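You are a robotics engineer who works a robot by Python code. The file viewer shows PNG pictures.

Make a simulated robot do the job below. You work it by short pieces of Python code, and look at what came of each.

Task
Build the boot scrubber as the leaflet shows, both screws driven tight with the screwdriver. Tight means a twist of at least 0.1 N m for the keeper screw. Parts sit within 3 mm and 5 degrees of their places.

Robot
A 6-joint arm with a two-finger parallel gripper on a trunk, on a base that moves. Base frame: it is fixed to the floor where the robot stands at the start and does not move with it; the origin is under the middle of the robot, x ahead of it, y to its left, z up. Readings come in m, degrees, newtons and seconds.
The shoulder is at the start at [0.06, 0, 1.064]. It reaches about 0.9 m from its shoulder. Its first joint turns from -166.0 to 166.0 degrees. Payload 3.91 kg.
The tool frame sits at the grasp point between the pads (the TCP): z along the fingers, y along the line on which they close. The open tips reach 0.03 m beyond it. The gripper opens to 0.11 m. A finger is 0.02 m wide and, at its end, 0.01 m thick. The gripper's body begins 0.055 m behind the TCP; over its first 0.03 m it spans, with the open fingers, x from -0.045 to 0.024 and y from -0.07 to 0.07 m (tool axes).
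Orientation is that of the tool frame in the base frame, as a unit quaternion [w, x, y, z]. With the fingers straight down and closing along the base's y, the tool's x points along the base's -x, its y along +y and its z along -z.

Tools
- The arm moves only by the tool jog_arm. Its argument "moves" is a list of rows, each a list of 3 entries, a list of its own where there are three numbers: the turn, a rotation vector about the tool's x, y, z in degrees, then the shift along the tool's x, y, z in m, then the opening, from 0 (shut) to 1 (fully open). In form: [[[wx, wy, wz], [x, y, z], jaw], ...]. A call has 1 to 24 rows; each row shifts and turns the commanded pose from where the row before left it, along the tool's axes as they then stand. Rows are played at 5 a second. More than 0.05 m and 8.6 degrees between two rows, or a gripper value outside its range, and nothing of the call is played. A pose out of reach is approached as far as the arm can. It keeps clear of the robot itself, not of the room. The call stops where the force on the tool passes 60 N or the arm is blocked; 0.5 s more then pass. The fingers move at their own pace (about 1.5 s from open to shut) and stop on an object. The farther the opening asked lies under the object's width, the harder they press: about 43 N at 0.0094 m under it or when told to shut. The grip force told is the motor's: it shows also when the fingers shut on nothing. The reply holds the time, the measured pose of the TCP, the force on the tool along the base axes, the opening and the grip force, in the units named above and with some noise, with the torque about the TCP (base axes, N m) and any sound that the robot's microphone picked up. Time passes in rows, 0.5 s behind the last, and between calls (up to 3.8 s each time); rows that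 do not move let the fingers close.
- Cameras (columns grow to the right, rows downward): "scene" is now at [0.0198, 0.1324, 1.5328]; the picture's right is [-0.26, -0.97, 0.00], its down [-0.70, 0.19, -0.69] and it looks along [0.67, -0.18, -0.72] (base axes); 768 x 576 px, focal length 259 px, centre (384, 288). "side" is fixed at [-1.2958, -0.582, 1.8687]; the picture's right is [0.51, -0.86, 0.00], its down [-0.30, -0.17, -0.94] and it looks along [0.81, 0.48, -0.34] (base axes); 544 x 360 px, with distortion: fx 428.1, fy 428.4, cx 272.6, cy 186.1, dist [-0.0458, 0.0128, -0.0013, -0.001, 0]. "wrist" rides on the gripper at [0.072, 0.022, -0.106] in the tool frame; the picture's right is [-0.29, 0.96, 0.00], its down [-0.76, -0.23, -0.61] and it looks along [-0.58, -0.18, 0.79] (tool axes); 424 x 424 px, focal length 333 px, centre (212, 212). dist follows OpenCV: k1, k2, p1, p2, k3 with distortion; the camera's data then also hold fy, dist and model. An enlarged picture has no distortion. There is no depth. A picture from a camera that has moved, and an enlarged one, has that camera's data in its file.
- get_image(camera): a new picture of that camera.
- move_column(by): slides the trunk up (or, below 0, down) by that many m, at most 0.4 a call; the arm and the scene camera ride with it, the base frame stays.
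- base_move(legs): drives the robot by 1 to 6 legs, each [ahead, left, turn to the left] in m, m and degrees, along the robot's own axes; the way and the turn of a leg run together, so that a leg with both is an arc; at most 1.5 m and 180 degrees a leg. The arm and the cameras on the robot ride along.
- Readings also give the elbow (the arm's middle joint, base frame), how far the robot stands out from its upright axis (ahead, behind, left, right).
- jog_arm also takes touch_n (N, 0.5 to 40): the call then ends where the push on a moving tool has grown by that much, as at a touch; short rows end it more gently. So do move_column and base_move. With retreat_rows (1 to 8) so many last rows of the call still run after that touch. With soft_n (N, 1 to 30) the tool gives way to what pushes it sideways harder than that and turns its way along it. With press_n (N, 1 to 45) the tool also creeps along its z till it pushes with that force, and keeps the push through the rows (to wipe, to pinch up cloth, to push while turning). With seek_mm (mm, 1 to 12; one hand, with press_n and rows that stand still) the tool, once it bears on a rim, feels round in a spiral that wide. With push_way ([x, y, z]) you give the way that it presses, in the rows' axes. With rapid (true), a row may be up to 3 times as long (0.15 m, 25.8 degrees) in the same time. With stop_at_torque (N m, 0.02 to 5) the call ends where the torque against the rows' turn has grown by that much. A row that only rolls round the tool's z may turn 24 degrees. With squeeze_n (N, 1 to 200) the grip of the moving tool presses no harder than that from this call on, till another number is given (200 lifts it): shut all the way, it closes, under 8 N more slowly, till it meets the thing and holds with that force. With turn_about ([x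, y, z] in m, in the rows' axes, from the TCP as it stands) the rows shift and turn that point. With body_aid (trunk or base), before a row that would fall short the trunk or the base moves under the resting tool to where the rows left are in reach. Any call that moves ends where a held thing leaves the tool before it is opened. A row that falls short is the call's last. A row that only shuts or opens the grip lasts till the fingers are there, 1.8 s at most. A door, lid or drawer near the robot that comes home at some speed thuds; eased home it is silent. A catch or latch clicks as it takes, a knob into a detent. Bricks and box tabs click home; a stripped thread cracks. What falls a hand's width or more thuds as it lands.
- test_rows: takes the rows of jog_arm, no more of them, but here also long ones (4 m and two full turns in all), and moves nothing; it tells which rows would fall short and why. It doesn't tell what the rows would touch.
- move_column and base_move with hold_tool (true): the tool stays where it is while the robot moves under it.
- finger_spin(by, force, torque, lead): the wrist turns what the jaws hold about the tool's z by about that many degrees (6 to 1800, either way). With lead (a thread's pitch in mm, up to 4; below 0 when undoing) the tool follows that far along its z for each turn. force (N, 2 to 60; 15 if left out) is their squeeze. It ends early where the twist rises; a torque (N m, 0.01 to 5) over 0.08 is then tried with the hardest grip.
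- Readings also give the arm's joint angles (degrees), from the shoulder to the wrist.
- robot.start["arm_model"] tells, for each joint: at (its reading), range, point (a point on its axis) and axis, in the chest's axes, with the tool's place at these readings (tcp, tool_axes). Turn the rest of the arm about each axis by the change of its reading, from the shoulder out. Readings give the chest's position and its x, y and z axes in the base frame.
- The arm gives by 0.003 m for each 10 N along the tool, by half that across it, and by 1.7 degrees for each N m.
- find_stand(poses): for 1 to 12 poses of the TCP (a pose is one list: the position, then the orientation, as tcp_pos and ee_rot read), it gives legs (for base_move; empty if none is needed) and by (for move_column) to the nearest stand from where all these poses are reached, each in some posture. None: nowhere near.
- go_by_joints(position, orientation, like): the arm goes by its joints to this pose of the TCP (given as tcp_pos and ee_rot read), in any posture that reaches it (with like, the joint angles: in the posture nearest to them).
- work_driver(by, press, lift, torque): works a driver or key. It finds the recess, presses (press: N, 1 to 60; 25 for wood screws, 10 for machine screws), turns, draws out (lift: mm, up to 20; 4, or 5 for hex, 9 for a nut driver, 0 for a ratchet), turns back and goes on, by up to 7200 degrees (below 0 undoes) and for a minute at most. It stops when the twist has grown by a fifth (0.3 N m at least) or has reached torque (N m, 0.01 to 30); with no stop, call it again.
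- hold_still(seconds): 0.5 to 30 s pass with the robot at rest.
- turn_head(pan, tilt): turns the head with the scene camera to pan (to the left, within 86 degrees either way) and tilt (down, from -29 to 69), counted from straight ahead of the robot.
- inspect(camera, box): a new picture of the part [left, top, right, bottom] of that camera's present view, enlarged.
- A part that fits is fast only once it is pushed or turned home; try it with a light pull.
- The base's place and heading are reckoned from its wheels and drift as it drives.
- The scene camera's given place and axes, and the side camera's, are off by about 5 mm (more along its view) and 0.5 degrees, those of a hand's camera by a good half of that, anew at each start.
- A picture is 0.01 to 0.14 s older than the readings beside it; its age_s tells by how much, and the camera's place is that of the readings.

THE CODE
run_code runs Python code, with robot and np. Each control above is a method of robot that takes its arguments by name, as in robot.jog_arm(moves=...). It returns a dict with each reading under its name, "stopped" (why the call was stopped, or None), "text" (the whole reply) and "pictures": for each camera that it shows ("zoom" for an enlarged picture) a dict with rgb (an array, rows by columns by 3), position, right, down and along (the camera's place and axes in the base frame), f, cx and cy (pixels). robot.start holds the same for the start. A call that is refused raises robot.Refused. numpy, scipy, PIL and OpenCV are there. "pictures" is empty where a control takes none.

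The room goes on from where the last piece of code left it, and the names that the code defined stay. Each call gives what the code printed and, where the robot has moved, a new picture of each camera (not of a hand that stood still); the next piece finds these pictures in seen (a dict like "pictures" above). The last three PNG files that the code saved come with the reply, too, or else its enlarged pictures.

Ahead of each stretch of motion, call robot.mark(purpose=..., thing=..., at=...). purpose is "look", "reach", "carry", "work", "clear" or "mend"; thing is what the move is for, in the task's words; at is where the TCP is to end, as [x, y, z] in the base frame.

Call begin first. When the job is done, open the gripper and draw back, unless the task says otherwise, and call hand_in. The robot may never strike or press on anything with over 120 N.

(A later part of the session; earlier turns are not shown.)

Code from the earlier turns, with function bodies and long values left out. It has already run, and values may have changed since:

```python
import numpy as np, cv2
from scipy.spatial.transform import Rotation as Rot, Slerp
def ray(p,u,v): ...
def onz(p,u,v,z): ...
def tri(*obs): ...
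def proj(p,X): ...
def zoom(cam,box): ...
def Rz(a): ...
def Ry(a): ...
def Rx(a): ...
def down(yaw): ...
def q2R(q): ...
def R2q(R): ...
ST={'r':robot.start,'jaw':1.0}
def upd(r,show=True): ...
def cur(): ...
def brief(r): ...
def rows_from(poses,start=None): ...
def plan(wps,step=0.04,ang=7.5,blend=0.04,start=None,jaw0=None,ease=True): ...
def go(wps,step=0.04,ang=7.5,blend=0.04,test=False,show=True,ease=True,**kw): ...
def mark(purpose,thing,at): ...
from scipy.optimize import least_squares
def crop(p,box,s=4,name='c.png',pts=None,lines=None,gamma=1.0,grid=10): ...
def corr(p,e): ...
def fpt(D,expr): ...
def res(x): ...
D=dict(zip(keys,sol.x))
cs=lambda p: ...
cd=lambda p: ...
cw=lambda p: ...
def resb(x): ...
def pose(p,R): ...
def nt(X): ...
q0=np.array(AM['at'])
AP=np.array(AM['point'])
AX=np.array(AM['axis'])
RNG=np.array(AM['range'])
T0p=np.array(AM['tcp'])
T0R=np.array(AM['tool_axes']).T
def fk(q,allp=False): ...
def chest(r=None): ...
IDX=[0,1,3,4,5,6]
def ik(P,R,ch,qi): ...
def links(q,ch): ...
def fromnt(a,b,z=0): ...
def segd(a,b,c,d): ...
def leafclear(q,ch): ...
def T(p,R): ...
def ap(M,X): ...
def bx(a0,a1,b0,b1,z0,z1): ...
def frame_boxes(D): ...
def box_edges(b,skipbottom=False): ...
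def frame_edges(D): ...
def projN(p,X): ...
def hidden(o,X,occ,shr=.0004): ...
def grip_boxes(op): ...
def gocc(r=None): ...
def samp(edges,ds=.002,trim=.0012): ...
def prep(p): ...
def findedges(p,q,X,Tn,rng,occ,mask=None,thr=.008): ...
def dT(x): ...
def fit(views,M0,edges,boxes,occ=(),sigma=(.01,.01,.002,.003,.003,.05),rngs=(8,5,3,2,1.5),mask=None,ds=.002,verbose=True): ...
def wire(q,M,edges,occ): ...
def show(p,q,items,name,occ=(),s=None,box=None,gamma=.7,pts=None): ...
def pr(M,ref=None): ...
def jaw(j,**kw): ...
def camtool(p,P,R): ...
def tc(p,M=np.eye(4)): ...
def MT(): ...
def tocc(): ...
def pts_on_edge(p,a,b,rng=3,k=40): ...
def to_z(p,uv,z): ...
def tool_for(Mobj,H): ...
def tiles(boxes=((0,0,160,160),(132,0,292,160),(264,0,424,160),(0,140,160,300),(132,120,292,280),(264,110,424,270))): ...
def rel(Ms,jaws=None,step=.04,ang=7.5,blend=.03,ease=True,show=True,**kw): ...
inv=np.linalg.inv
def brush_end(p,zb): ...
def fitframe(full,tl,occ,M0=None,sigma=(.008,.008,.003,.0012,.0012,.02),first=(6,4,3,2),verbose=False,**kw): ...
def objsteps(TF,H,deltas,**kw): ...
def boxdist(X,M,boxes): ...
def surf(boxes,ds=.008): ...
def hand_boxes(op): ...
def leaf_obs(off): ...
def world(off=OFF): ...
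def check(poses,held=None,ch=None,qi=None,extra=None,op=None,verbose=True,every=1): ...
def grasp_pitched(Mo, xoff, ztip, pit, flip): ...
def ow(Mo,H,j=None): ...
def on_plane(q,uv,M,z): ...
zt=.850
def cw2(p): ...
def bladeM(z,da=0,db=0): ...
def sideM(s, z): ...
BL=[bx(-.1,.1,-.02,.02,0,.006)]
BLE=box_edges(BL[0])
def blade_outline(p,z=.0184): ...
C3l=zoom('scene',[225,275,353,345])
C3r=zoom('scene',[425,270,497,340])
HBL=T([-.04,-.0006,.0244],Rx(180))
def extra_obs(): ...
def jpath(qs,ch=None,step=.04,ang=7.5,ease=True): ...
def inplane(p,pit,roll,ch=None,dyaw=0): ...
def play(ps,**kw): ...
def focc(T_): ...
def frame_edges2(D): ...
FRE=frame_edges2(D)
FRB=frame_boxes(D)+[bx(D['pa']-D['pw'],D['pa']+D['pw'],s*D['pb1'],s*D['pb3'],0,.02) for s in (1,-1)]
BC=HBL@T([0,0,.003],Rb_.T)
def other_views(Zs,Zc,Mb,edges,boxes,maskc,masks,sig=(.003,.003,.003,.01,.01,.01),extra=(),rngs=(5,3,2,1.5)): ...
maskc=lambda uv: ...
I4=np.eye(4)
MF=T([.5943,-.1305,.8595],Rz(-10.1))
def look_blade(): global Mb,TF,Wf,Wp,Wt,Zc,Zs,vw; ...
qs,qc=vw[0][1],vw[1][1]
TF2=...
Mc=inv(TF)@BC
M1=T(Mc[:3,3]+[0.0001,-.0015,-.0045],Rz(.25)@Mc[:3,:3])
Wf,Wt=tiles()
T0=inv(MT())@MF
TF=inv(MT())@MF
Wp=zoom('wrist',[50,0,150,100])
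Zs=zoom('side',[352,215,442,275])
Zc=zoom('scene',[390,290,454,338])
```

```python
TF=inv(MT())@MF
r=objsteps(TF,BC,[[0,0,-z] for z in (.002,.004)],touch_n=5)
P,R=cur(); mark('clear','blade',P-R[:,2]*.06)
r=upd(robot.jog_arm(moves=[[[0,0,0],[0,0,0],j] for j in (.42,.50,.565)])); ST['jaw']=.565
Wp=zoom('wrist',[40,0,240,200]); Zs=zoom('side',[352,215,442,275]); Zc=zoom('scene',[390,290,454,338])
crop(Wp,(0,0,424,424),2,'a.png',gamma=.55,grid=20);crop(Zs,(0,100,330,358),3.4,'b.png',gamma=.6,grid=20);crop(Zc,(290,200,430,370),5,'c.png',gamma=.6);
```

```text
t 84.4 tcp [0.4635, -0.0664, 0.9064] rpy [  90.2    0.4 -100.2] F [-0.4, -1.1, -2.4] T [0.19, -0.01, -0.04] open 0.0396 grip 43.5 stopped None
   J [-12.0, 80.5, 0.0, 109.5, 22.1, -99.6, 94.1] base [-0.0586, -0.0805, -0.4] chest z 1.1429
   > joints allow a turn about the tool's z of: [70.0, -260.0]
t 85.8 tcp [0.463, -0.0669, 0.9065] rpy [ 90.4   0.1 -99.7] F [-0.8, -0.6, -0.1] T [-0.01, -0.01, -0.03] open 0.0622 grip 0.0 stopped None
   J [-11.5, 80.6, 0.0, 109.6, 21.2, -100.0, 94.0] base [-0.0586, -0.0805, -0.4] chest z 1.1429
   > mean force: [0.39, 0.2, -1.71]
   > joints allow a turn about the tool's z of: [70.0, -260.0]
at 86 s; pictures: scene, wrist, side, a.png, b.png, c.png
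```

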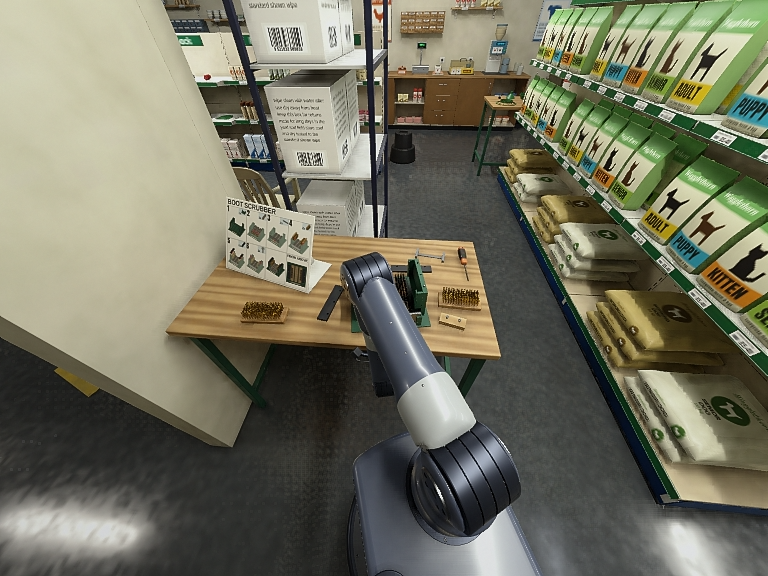

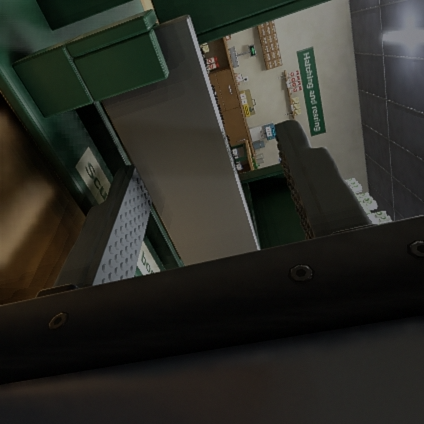

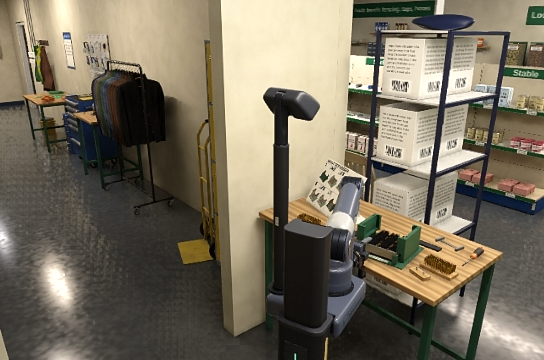

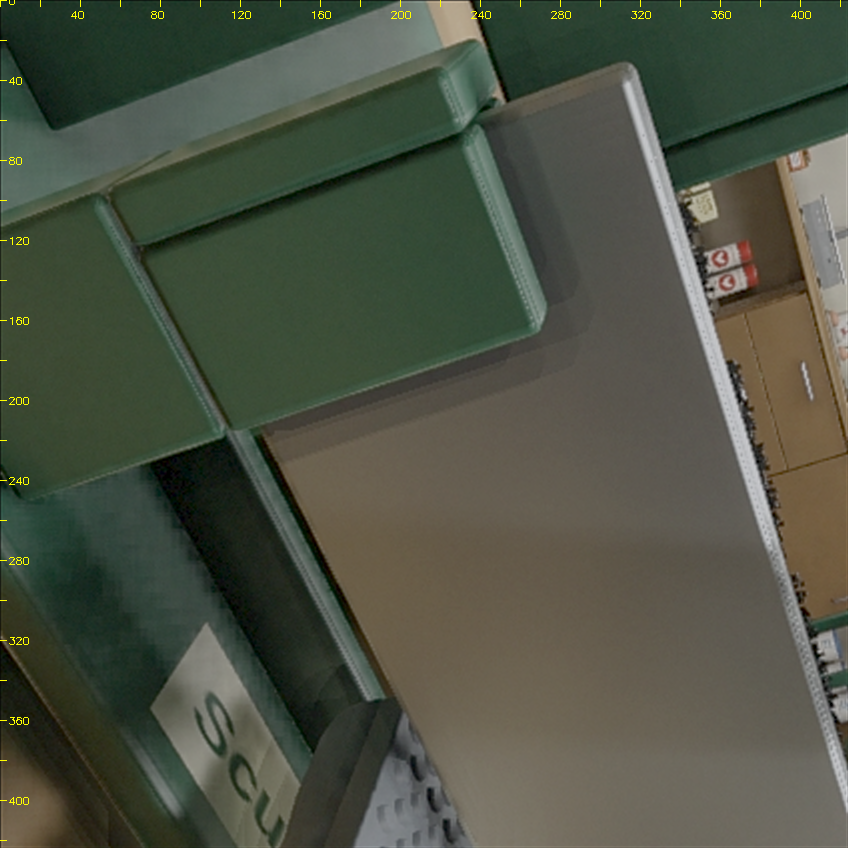

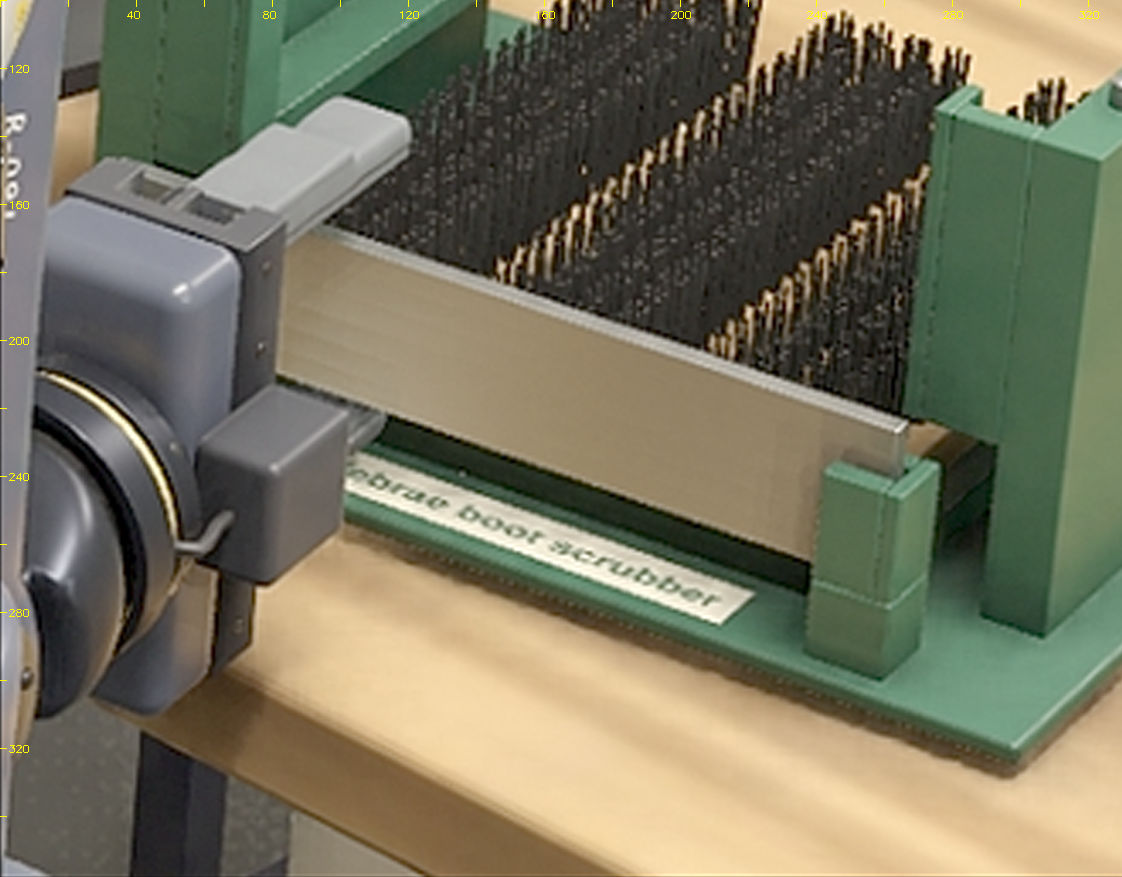

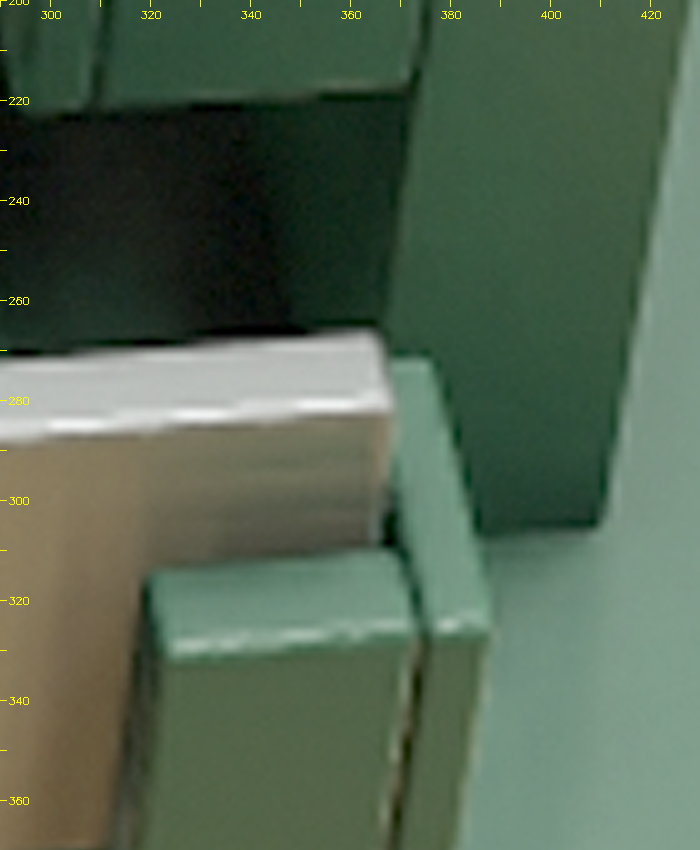

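```python
SB=[bx(-.08,.08,-.035,.035,0,.018),bx(-.068,.068,-.031,.031,.018,.048)]
def rbox_edges(L,W,H,r):
    Ed=[]
    for s in (1,-1):
        for z in (r*.3,H-r*.3):
            Ed.append((np.array([-L+r,s*(W-r*.3),z]),np.array([L-r,s*(W-r*.3),z]))); Ed.append((np.array([s*(L-r*.3),-W+r,z]),np.array([s*(L-r*.3),W-r,z])))
    return Ed
SBE=rbox_edges(.08,.035,.018,.003); SBO=[bx(-.078,.078,-.033,.033,0.001,.017),SB[1]]
q=cs(C3r); q['position']=q['position']+np.array([.002,.002,-.0015])
MSR=T([.516,-.389,zt],Rz(67.5))
for nm,u,v,z in [('flb',278,431,0),('frb',765,474,0),('flt',275,400,.018),('frt',773,438,.018),('blt',277,248,.018),('root1',330,378,.018),('root14',722,416,.018)]:
    print(nm,(on_plane(q,(u/1.4,v/1.4),MSR,z)*1000).round(1))
X=ap(MSR,on_plane(q,(330/1.4,378/1.4),MSR,.018))
for h in (.028,.032,.036): print(h,proj(q,X+[0,0,h])*1.4)
q2=cs(C3l); q2['position']=q2['position']+np.array([.002,.002,-.0015]); MSL=T([.649,.321,zt],Rz(72.2))
for nm,u,v,z in [('flb',130,515,0),('frb',497,525,0),('flt',122,493,.018),('frt',492,503,.018),('brt',535,381,.018),('root1',166,475,.018),('root14',453,483,.018),('rootB',488,394,.018)]:
    print(nm,(on_plane(q2,(u/1.4,v/1.4),MSL,z)*1000).round(1))
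Zr=zoom('side',[415,245,465,285]); crop(Zr,(0,0,544,358),2.3,'a.png',grid=20)
show(C3r,q,[(MSR,SBE,SBO)],'b.png',box=(160,100,580,360));show(C3l,q2,[(MSL,SBE,SBO)],'c.png',box=(60,200,420,400));
```

```text
flb [73.4 34.7  0. ]
frb [-82.   34.8   0. ]
flt [76.9 37.  18. ]
frt [-79.9  34.7  18. ]
blt [ 74.9 -30.6  18. ]
root1 [59.  25.5 18. ]
root14 [-65.   27.3  18. ]
0.028 [343.5877 320.9727]
0.032 [345.5764 312.6263]
0.036 [347.5774 304.2285]
flb [80.7 36.   0. ]
frb [-79.6  35.8   0. ]
flt [76.  37.4 18. ]
frt [-83.2  37.3  18. ]
brt [-81.8 -29.   18. ]
root1 [61.2 27.4 18. ]
root14 [-63.4  27.5  18. ]
rootB [-63.2 -21.   18. ]
at 86 s; pictures: a.png, b.png, c.png
```

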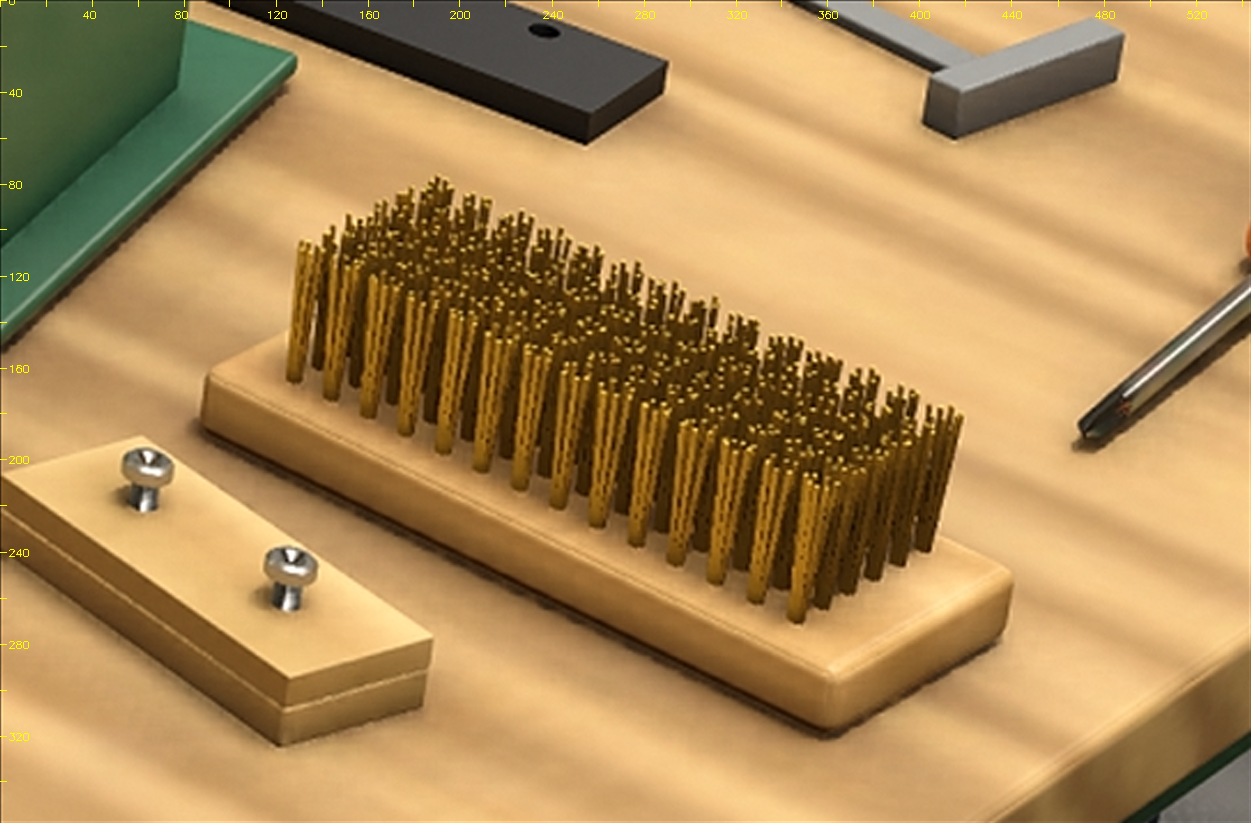

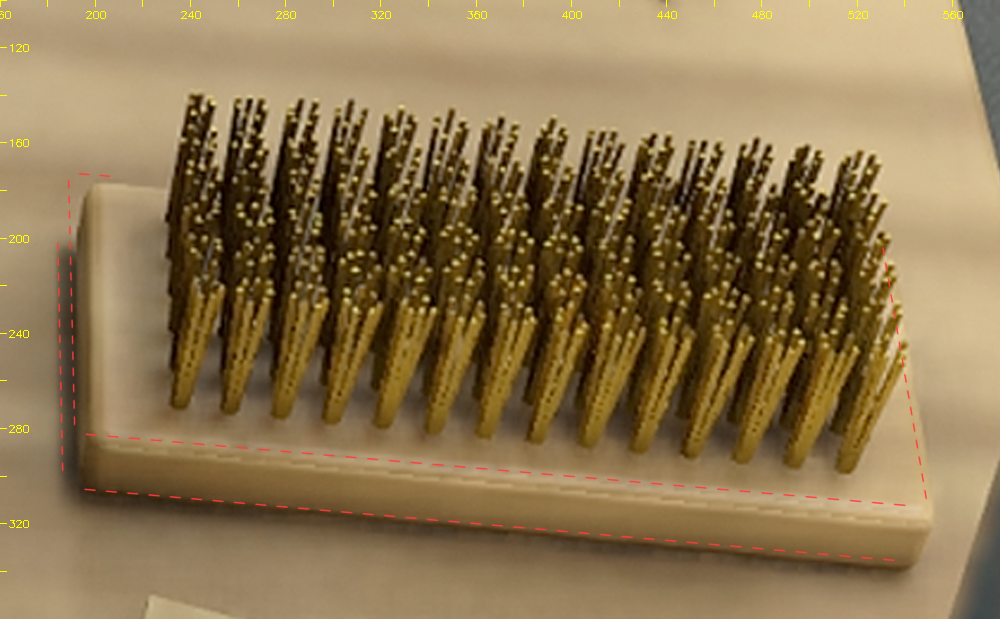

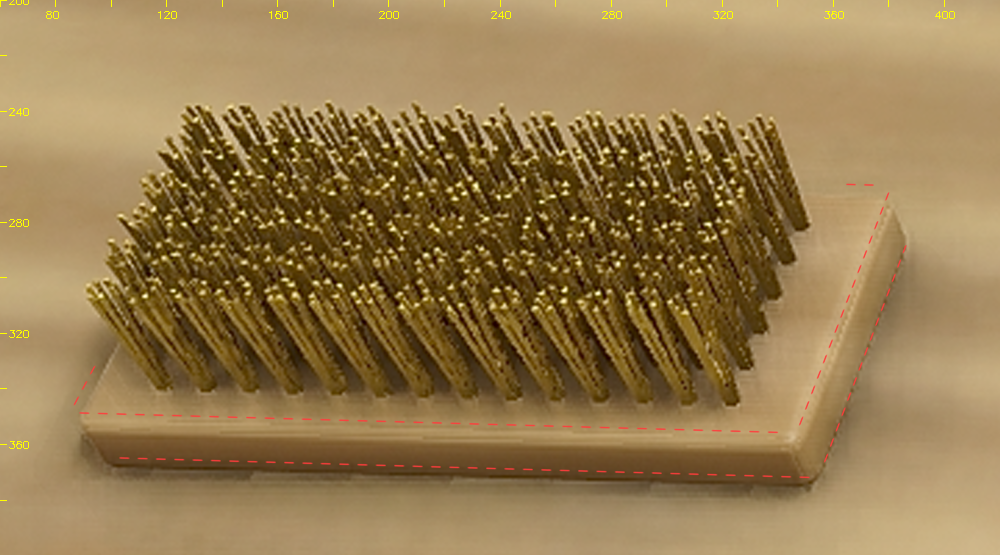

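```python
SB=[bx(-.08,.08,-.035,.035,0,.018),bx(-.066,.066,-.028,.028,.018,.053)]; SBO=[SBO[0],SB[1]]
MSR=T([.5155,-.392,zt],Rz(67.5)); MSL=T([.6475,.3205,zt],Rz(72.2))
def hand_boxes(op):
    B=[bx(-.022,.022,-.055,.055,-.072,-.055),bx(-.026,.026,-.056,.056,-.105,-.07),bx(-.045,-.022,-.02,.02,-.095,-.058),bx(.062,.104,0.002,.048,-.14,-.095)]
    for s in (1,-1): B+=[bx(-.01,.01,s*op/2,s*(op/2+.011),0,.03),bx(-.011,.011,s*op/2,s*(op/2+.016),-.066,.006)]
    return B
BLF=bx(D['pa']-.003,D['pa']+.003,-.1,.1,.018,.0585)
def static_clear(Mtool,op,inst=()):
    X=ap(Mtool,surf(hand_boxes(op),.004)); out={}
    for nm,(M_,B_) in dict(frame=(I4,world()['frame'][1]),floor=(I4,[bx(-.1,.1,-.079,.079,0,.042)]),blade=(I4,[BLF]),**{'inst%d'%s:(sideM(s,.051),SB) for s in inst}).items():
        d_=boxdist(X,M_,B_); out[nm]=round(d_.min()*1000,1)
    return out
for th in (60,66,72):
  for a0 in (0,-.015):
    p,R=grasp_pitched(I4,a0,.034,th,True); H_=inv(T(p,R))
    X=ap(T(p,R),surf(hand_boxes(.08)[:4],.004))
    print(th,a0,'pick: table',round(X[:,2].min()*1000),'brush',round(boxdist(X,I4,SB).min()*1000))
    for s,inst in [(1,(-1,)),(-1,(1,))]:
        for z,op in [(.083,.056),(.083,.11)]:
            print('    wall',s,z,op,static_clear(sideM(s,z)@inv(H_),op,inst))
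```

```text
60 0 pick: table 39 brush 18
    wall 1 0.083 0.056 {'frame': np.float64(-2.3), 'floor': np.float64(20.0), 'blade': np.float64(3.5), 'inst-1': np.float64(-9.7)}
    wall 1 0.083 0.11 {'frame': np.float64(-2.3), 'floor': np.float64(5.0), 'blade': np.float64(3.5), 'inst-1': np.float64(-9.7)}
    wall -1 0.083 0.056 {'frame': np.float64(-2.3), 'floor': np.float64(20.0), 'blade': np.float64(3.5), 'inst1': np.float64(-1.0)}
    wall -1 0.083 0.11 {'frame': np.float64(-2.3), 'floor': np.float64(5.0), 'blade': np.float64(3.5), 'inst1': np.float64(-1.0)}
60 -0.015 pick: table 39 brush 31
    wall 1 0.083 0.056 {'frame': np.float64(-0.3), 'floor': np.float64(20.0), 'blade': np.float64(3.5), 'inst-1': np.float64(5.3)}
    wall 1 0.083 0.11 {'frame': np.float64(-0.3), 'floor': np.float64(5.0), 'blade': np.float64(3.5), 'inst-1': np.float64(5.3)}
    wall -1 0.083 0.056 {'frame': np.float64(-0.3), 'floor': np.float64(20.0), 'blade': np.float64(3.5), 'inst1': np.float64(6.1)}
    wall -1 0.083 0.11 {'frame': np.float64(-0.3), 'floor': np.float64(5.0), 'blade': np.float64(3.5), 'inst1': np.float64(6.1)}
66 0 pick: table 29 brush 17
    wall 1 0.083 0.056 {'frame': np.float64(6.4), 'floor': np.float64(20.0), 'blade': np.float64(3.5), 'inst-1': np.float64(5.9)}
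    wall 1 0.083 0.11 {'frame': np.float64(6.2), 'floor': np.float64(5.0), 'blade': np.float64(3.5), 'inst-1': np.float64(5.9)}
    wall -1 0.083 0.056 {'frame': np.float64(6.4), 'floor': np.float64(20.0), 'blade': np.float64(3.5), 'inst1': np.float64(8.4)}
    wall -1 0.083 0.11 {'frame': np.float64(6.2), 'floor': np.float64(5.0), 'blade': np.float64(3.5), 'inst1': np.float64(8.4)}
66 -0.015 pick: table 29 brush 31
    wall 1 0.083 0.056 {'frame': np.float64(12.4), 'floor': np.float64(20.0), 'blade': np.float64(3.5), 'inst-1': np.float64(19.8)}
    wall 1 0.083 0.11 {'frame': np.float64(6.2), 'floor': np.float64(5.0), 'blade': np.float64(3.5), 'inst-1': np.float64(19.8)}
    wall -1 0.083 0.056 {'frame': np.float64(12.4), 'floor': np.float64(20.0), 'blade': np.float64(3.5), 'inst1': np.float64(19.8)}
    wall -1 0.083 0.11 {'frame': np.float64(6.2), 'floor': np.float64(5.0), 'blade': np.float64(3.5), 'inst1': np.float64(19.8)}
72 0 pick: table 18 brush 16
    wall 1 0.083 0.056 {'frame': np.float64(8.0), 'floor': np.float64(20.0), 'blade': np.float64(3.5), 'inst-1': np.float64(20.7)}
    wall 1 0.083 0.11 {'frame': np.float64(5.8), 'floor': np.float64(5.0), 'blade': np.float64(3.5), 'inst-1': np.float64(20.7)}
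    wall -1 0.083 0.056 {'frame': np.float64(8.0), 'floor': np.float64(20.0), 'blade': np.float64(3.5), 'inst1': np.float64(21.6)}
    wall -1 0.083 0.11 {'frame': np.float64(5.8), 'floor': np.float64(5.0), 'blade': np.float64(3.5), 'inst1': np.float64(21.6)}
72 -0.015 pick: table 18 brush 31
    wall 1 0.083 0.056 {'frame': np.float64(17.3), 'floor': np.float64(20.1), 'blade': np.float64(3.5), 'inst-1': np.float64(34.6)}
    wall 1 0.083 0.11 {'frame': np.float64(5.8), 'floor': np.float64(5.0), 'blade': np.float64(3.5), 'inst-1': np.float64(34.6)}
    wall -1 0.083 0.056 {'frame': np.float64(17.3), 'floor': np.float64(20.1), 'blade': np.float64(3.5), 'inst1': np.float64(34.6)}
    wall -1 0.083 0.11 {'frame': np.float64(5.8), 'floor': np.float64(5.0), 'blade': np.float64(3.5), 'inst1': np.float64(34.6)}
at 86 s; pictures: none, as the robot has not moved
```

```python
from scipy.interpolate import CubicSpline
AXn=AX/np.maximum(np.linalg.norm(AX,axis=1,keepdims=True),1e-9)
def fkb(Q,ch):
    N=len(Q); R=np.tile(ch[1],(N,1,1)); p=np.tile(ch[0],(N,1)); pts=[]
    for i in range(7):
        pts.append(R@AP[i]+p)
        if i==2: continue
        Ri=Rot.from_rotvec(np.radians(Q[:,i]-q0[i])[:,None]*AXn[i]).as_matrix()
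        p=p+np.einsum('nij,nj->ni',R,AP[i]-Ri@AP[i]); R=R@Ri
    return R@T0p+p,R@T0R,pts
def coarse_world(extra=None):
    W=world(); W['frame']=(MF,[bx(-.135,.124,-.14,.14,-.01,0),bx(-.13,.1,-.105,.105,0,.059),bx(-.088,.088,.085,.125,0,.13),bx(-.088,.088,-.125,-.085,0,.13)]+ST.get('fextra',[]))
    ch=chest(); W['self']=(T(*ch),[bx(-.13,.178,-.11,.18,-.33,-.175),bx(-.02,.14,-.08,.08,-.18,.08)])
    W.update(extra or {}); return W
def optpath(qa,qb,held=None,op=.08,margin=.03,K=3,extra=None,init=None,ch=None,va=None,vb=None):
    ch=ch or chest(); W=coarse_world(extra); qa=np.array(qa,float); qb=np.array(qb,float)
    Xh=surf(hand_boxes(op),.035)
    if held is not None: Xh=np.vstack([Xh,ap(held[0],surf(held[1],.035))])
    ss=np.linspace(0,1,33); kn=np.linspace(0,1,K+2); u=np.linspace(0,1,5)[None,:,None]
    def curve(x,s_):
        V=np.zeros((K,7)); V[:,IDX]=x.reshape(K,6); return CubicSpline(kn,np.vstack([qa,V,qb]),bc_type='natural')(s_)
    def dists(Q):
        p,R,pts=fkb(Q,ch); X=np.einsum('nij,kj->nki',R,Xh)+p[:,None]
        a=p-R[:,:,2]*.13; A=np.concatenate([a[:,None]+u*(pts[5]-a)[:,None],pts[4][:,None]+u*(pts[5]-pts[4])[:,None]],1); out=[]
        for wn,(M_,B_) in W.items():
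            d1=boxdist(X.reshape(-1,3),M_,B_).reshape(len(Q),-1).min(1); d2=boxdist(A.reshape(-1,3),M_,B_).reshape(len(Q),-1).min(1)-.055
            out.append(np.minimum(d1,d2))
        return np.array(out),p,R
    d0=dists(np.array([qa,qb]))[0]
    mg=np.minimum(margin,np.minimum(d0[:,:1]+ss[None]*.25,d0[:,1:]+(1-ss[None])*.25))
    def f(x):
        Q=curve(x,ss); d_,p,R=dists(Q)
        dR=np.linalg.norm((R[1:]-R[:-1]).reshape(-1,9),axis=1)
        lim=np.maximum(0,np.maximum(RNG[IDX,0]+6-Q[1:-1,IDX],Q[1:-1,IDX]-RNG[IDX,1]+6))
        ends=[]
        for v_,dp in ((va,p[1]-p[0]),(vb,p[-1]-p[-2])):
            if v_ is not None: ends+=list((dp/np.linalg.norm(dp)-v_)*1.0)
        return np.r_[np.diff(Q,axis=0).ravel()/25,np.diff(p,axis=0).ravel()*14,dR*2.5,np.diff(p,2,axis=0).ravel()*40,np.maximum(0,mg-d_).ravel()*300,lim.ravel(),ends]
    V=np.array([qa+(qb-qa)*s_ for s_ in kn[1:-1]]) if init is None else np.array(init,float)
    best=None
    for lift in (0,15,30):
        V2=V.copy(); V2[:,1]-=lift*np.sin(np.pi*kn[1:-1])
        s_=least_squares(f,V2[:,IDX].ravel(),diff_step=1e-3,x_scale=10,max_nfev=40)
        if best is None or s_.cost<best.cost: best=s_
    Q=curve(best.x,np.linspace(0,1,41)); d_=dists(Q)[0]
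    print('cost',round(best.cost,2),{k:round(float(v),3) for k,v in zip(W,d_.min(1))})
    return Q
def qpath(Q,ch=None):
    p,R,_=fkb(Q,ch or chest()); return [(p[i],R[i]) for i in range(len(Q))]
def dense(wps,start=None,jaw=None,step=.04,ang=7.5,Q=None,ease=True):
    """resample a dense list of poses into eased rows; jaw: (from,to,s0,s1)"""
    P=np.array([w[0] for w in wps]); RR=Rot.from_matrix(np.array([w[1] for w in wps]))
    dl=np.linalg.norm(np.diff(P,axis=0),axis=1)/step; da=np.degrees((RR[:-1].inv()*RR[1:]).magnitude())/ang; d_=np.maximum(dl,da)
    if Q is not None: d_=np.maximum(d_,np.abs(np.diff(Q,axis=0)).max(1)/9.5)
    c=np.r_[0,np.cumsum(d_+1e-9)]; tot=c[-1]; w=np.array([.5]+[1.]*max(1,int(np.ceil(tot-1.3)))+[.55,.25]) if ease else np.ones(int(np.ceil(tot)))
    cs_=np.clip(np.cumsum(w)/w.sum()*tot,0,tot); sl=Slerp(c,RR); out=[]
    for x in cs_:
        j=ST['jaw'] if jaw is None else np.interp(x/tot,[jaw[2],jaw[3]],[jaw[0],jaw[1]])
        out.append((np.array([np.interp(x,c,P[:,k]) for k in range(3)]),sl(x).as_matrix(),float(j)))
    return out
def lineQ(q,pa,Ra,pb,Rb,k=8,ch=None):
    ch=ch or chest(); sl=Slerp([0,1],Rot.from_matrix([Ra,Rb])); out=[]
    for s_ in np.linspace(0,1,k+1):
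        q,er=ik(pa+(pb-pa)*s_,sl(s_).as_matrix(),ch,q); out.append(q)
        if er>.5: print('ik err',er)
    return np.array(out)
pgl,Rgl=grasp_pitched(MSL,-.012,.034,67,True)
P,R=cur(); qn=ik(P,R,chest(),ST['r']['joint angles'])[0]
Q1=lineQ(qn,P,R,P-R[:,2]*.028+[0,0,.001],R,4)
qb,er=ik(pgl+[0,0,.06],Rgl,chest(),[-19,76,0,46,85,47,68]); print(qb,er)
Q2=optpath(Q1[-1],qb,extra={'sideL':(MSL,SB)},vb=np.array([0,.4,-.9]))
QQ=np.vstack([Q1,Q2[1:]]); ps=dense(qpath(QQ),jaw=(.565,.8,.3,.8),Q=QQ)
Q=check(ps,extra=dict(extra_obs(),blade=(MF,[BLF]))); print(np.c_[np.array([p for p,R,j in ps]),Q[:,:7].round(0)])
```

```text
[-18.355   77.1799   0.      47.6723  89.0435  48.275   62.9736] 5.838783304824839e-13
cost 2.65 {'leaf': 0.108, 'rack': 0.553, 'table': 0.001, 'wall': 0.383, 'frame': 0.003, 'self': 0.045, 'sideL': 0.034}
rows 21 ik err max 0.0 J min [ -33.   52.    0.   48.   23. -103.   63.] max [-13.  82.   0. 121.  89.  48.  97.] end [-18.  77.   0.  48.  89.  48.  63.] maxstep 9.0
   {('hand', 'table'): (0.0097, 0), ('hand', 'frame'): (0.0057, 0), ('hand', 'floorbr'): (0.029, 0), ('hand', 'sideL'): (0.0356, 20), ('hand', 'blade'): (0.0059, 0)}
[[   0.4443   -0.0637    0.907   -13.       82.        0.      112.
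    23.     -103.       95.    ]
 [   0.4311   -0.0386    0.9236  -18.       77.        0.      116.
    26.     -100.       97.    ]
 [   0.4228   -0.0073    0.9435  -24.       71.        0.      120.
    29.      -93.       97.    ]
 [   0.421     0.0202    0.9547  -29.       65.        0.      121.
    32.      -84.       97.    ]
 [   0.4299    0.0423    0.9572  -31.       61.        0.      120.
    34.      -75.       96.    ]
 [   0.4456    0.0634    0.9572  -32.       58.        0.      116.
    36.      -66.       94.    ]
 [   0.4645    0.0844    0.9578  -33.       56.        0.      112.
    38.      -57.       92.    ]
 [   0.4851    0.1054    0.9601  -33.       54.        0.      107.
    40.      -48.       90.    ]
 [   0.5061    0.1259    0.9641  -32.       53.        0.      102.
    43.      -39.       87.    ]
 [   0.5267    0.1456    0.969   -31.       52.        0.       97.
    47.      -30.       84.    ]
 [   0.5465    0.1646    0.9738  -30.       52.        0.       91.
    51.      -21.       80.    ]
 [   0.5653    0.1837    0.978   -29.       53.        0.       85.
    57.      -12.       77.    ]
 [   0.5827    0.2027    0.9813  -27.       55.        0.       80.
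    62.       -3.       73.    ]
 [   0.5977    0.2205    0.983   -26.       57.        0.       74.
    69.        5.       69.    ]
 [   0.6104    0.2368    0.9827  -25.       59.        0.       70.
    74.       13.       67.    ]
 [   0.6203    0.2515    0.9799  -23.       63.        0.       65.
    78.       20.       65.    ]
 [   0.6276    0.2638    0.9748  -22.       66.        0.       60.
    81.       28.       64.    ]
 [   0.6324    0.2733    0.9682  -21.       70.        0.       56.
    84.       35.       63.    ]
 [   0.6348    0.2798    0.961   -19.       74.        0.       51.
    87.       42.       63.    ]
 [   0.6353    0.282     0.9573  -19.       76.        0.       49.
    88.       46.       63.    ]
 [   0.6354    0.2828    0.9557  -18.       77.        0.       48.
    89.       48.       63.    ]]
at 86 s; pictures: none, as the robot has not moved
```

```python
P,R=cur()
ps0=[(P-R[:,2]*.006,R,.565),(P-R[:,2]*.018,R,.565),(P-R[:,2]*.028+[0,0,.001],R,.565)]
ps=ps0+dense(qpath(Q2),jaw=(.565,.8,.3,.8),Q=Q2)
print(len(ps),robot.test_rows(moves=rows_from(ps[:24]))['text'])
if len(ps)<=24:
    mark('reach','left side brush',pgl)
    r=play(ps)
    Wf,Wt=tiles(); H_=inv(MT())@MSL
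    show(Wf,tc(Wf),[(H_,SBE,SBO)],'a.png',occ=[tocc()])
    Zs=zoom('side',[352,215,442,275]);crop(Zs,(0,100,330,358),3.4,'b.png',gamma=.6,grid=20)
```

```text
23 every row is in reach
t 90.9 tcp [0.6362, 0.2818, 0.9587] rpy [  -0.1   66.9 -108. ] F [0.4, -0.3, 0.3] T [0.02, 0.01, -0.01] open 0.0875 grip 0.1 stopped None
   J [-18.2, 76.8, 0.0, 47.9, 89.0, 48.4, 63.1] base [-0.0586, -0.0805, -0.4] chest z 1.1429
   > joints allow a turn about the tool's z of: [110.0, -230.0]
at 91 s; pictures: scene, wrist, side, a.png, b.png
```

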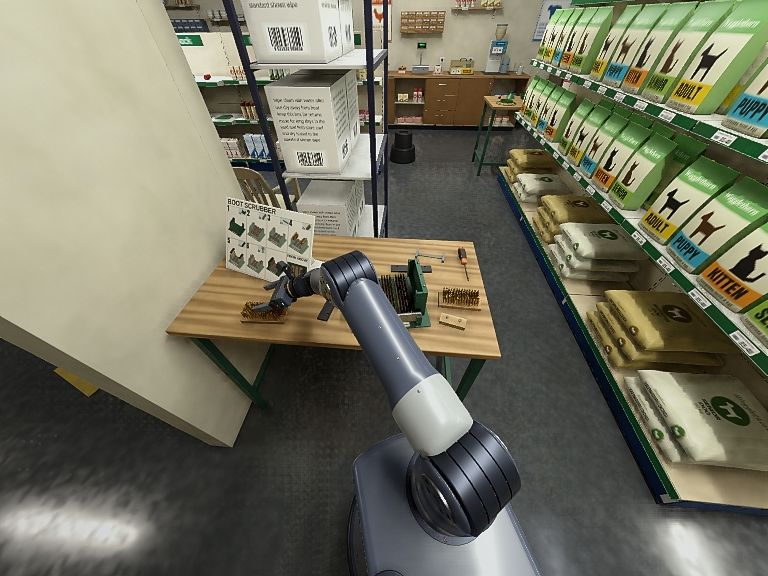

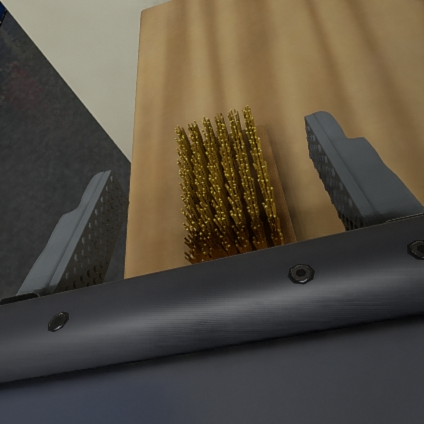

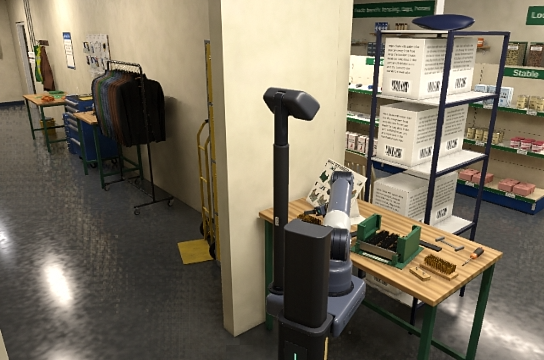

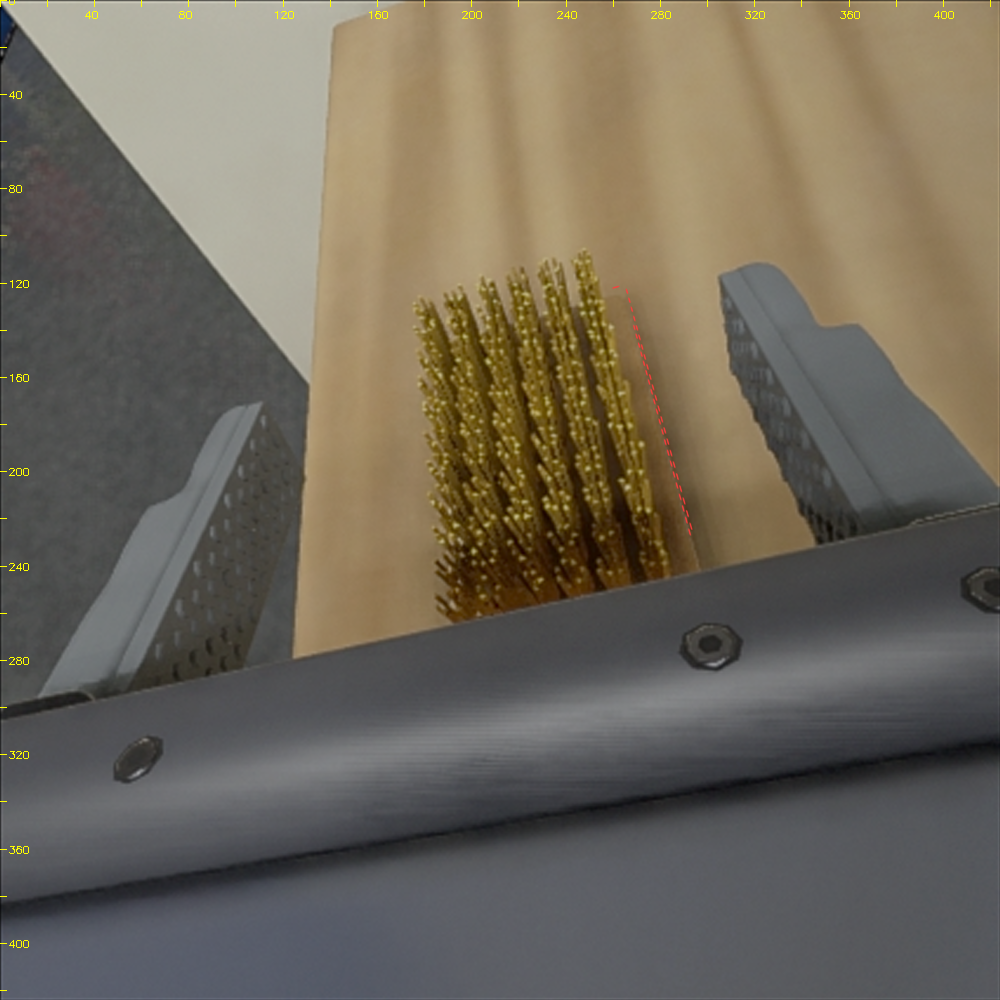

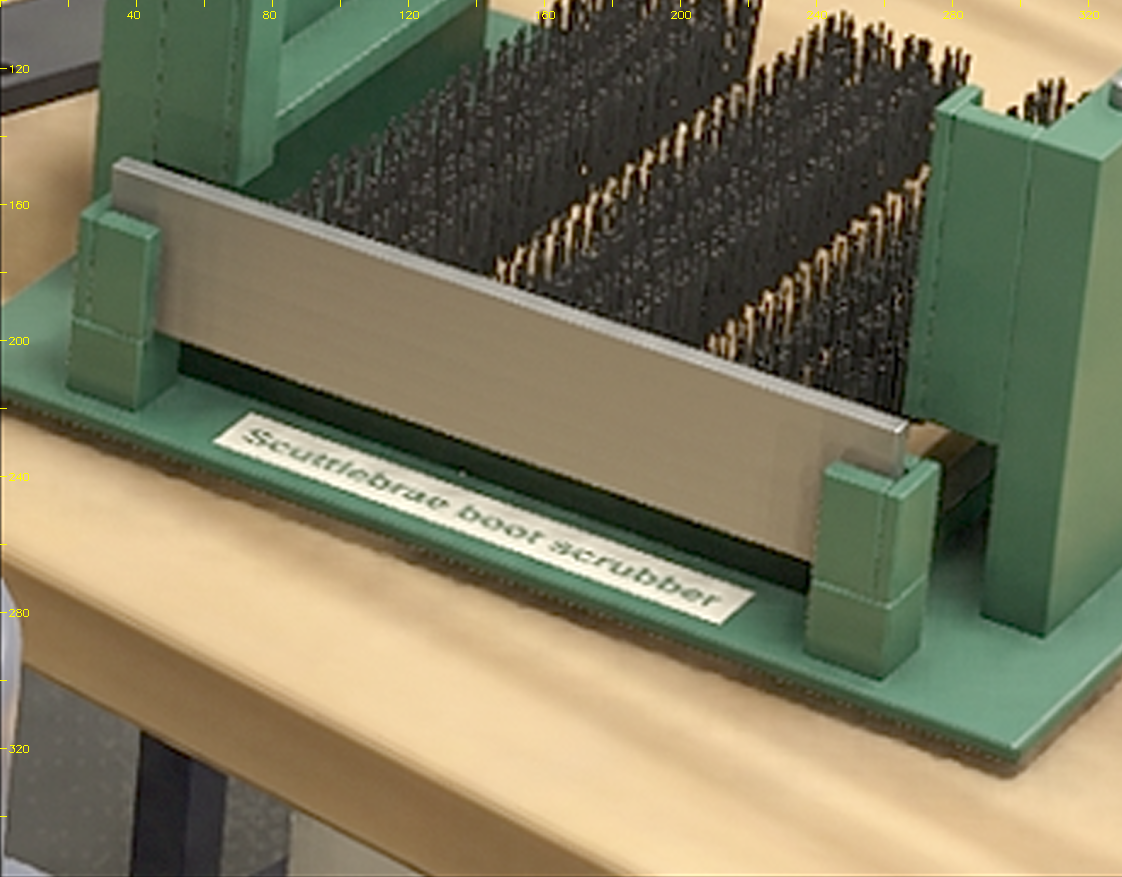

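```python
Wa_=zoom('wrist',[165,95,315,245]); Zc=zoom('scene',[232,280,304,334])
show(Wa_,tc(Wa_),[(H_,SBE,SBO[:1])],'a.png',occ=[tocc()],gamma=.6)
q=cs(Zc); q['position']=q['position']+np.array([.002,.002,-.0015]); show(Zc,q,[(MSL,SBE,SBO)],'b.png')
print(pr(H_))
```

```text
(array([-84.2,  -1.1,  79.7]), array([-179.8 ,  -66.94,   -0.27]))
at 91 s; pictures: a.png, b.png
```

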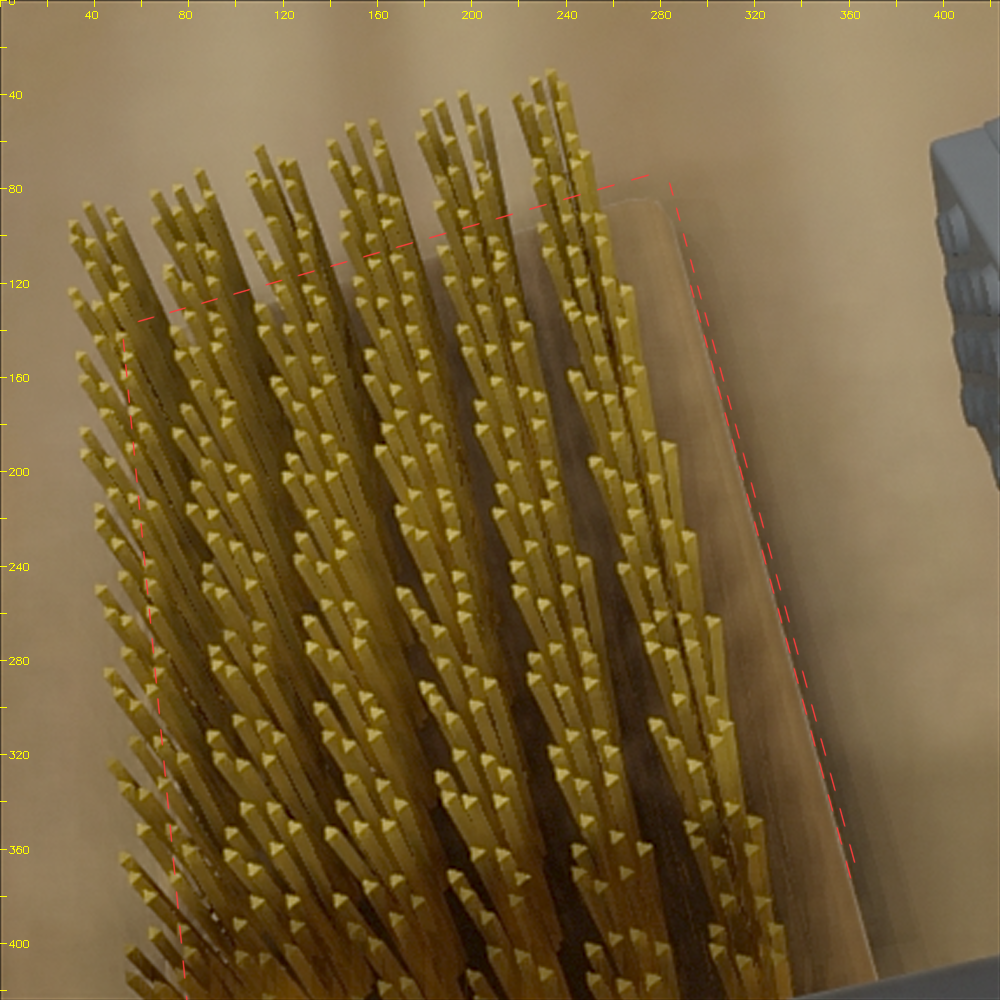

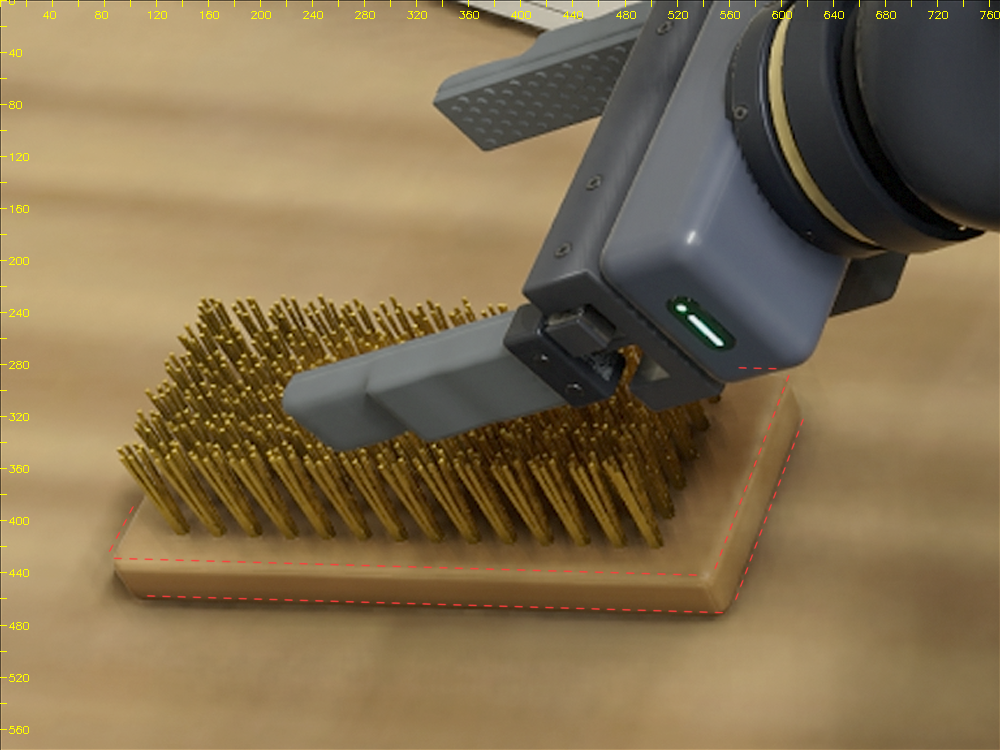

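```python
MSL=MSL@T([-.002,0,0],np.eye(3))
pgl,Rgl=grasp_pitched(MSL,-.012,.034,67,True)
r=go([(pgl,Rgl,.72)],step=.02,touch_n=None) if False else go([(pgl,Rgl,.72)],step=.02)
r=jaw(0.35)
Wf,Wt=tiles(); H_=inv(MT())@MSL; print(pr(H_))
Wa_=zoom('wrist',[130,0,310,180]); Zc=zoom('scene',[232,280,304,334])
show(Wf,tc(Wf),[(H_,SBE,SBO[:1])],'a.png',occ=[tocc()],gamma=.6);show(Wa_,tc(Wa_),[(H_,SBE,SBO[:1])],'c.png',occ=[tocc()],gamma=.6)
q=cs(Zc); q['position']=q['position']+np.array([.002,.002,-.0015]); show(Zc,q,[(MSL,SBE,SBO)],'b.png');
```

```text
t 92.4 tcp [0.6363, 0.2806, 0.8957] rpy [  -0.5   67.4 -108.3] F [0.5, -0.1, 0.6] T [-0.01, -0.04, 0.01] open 0.0786 grip 0.0 stopped None
   J [-18.1, 84.9, 0.0, 43.0, 92.0, 48.7, 58.8] base [-0.0586, -0.0805, -0.4] chest z 1.1429
   > joints allow a turn about the tool's z of: [110.0, -230.0]
t 93.2 tcp [0.6361, 0.2815, 0.8966] rpy [  -0.5   67.3 -108.4] F [-0.1, -0.1, -0.7] T [-0.1, 0.04, -0.01] open 0.0561 grip 42.7 stopped None
   J [-18.2, 84.7, 0.0, 43.1, 91.9, 48.7, 59.0] base [-0.0586, -0.0805, -0.4] chest z 1.1429
   > mean force: [-0.09, 0.04, 0.05]
   > joints allow a turn about the tool's z of: [110.0, -230.0]
(array([-28.1,  -1. ,  53.6]), array([-179.88,  -67.26,   -0.36]))
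at 93 s; pictures: scene, wrist, side, a.png, c.png, b.png
```

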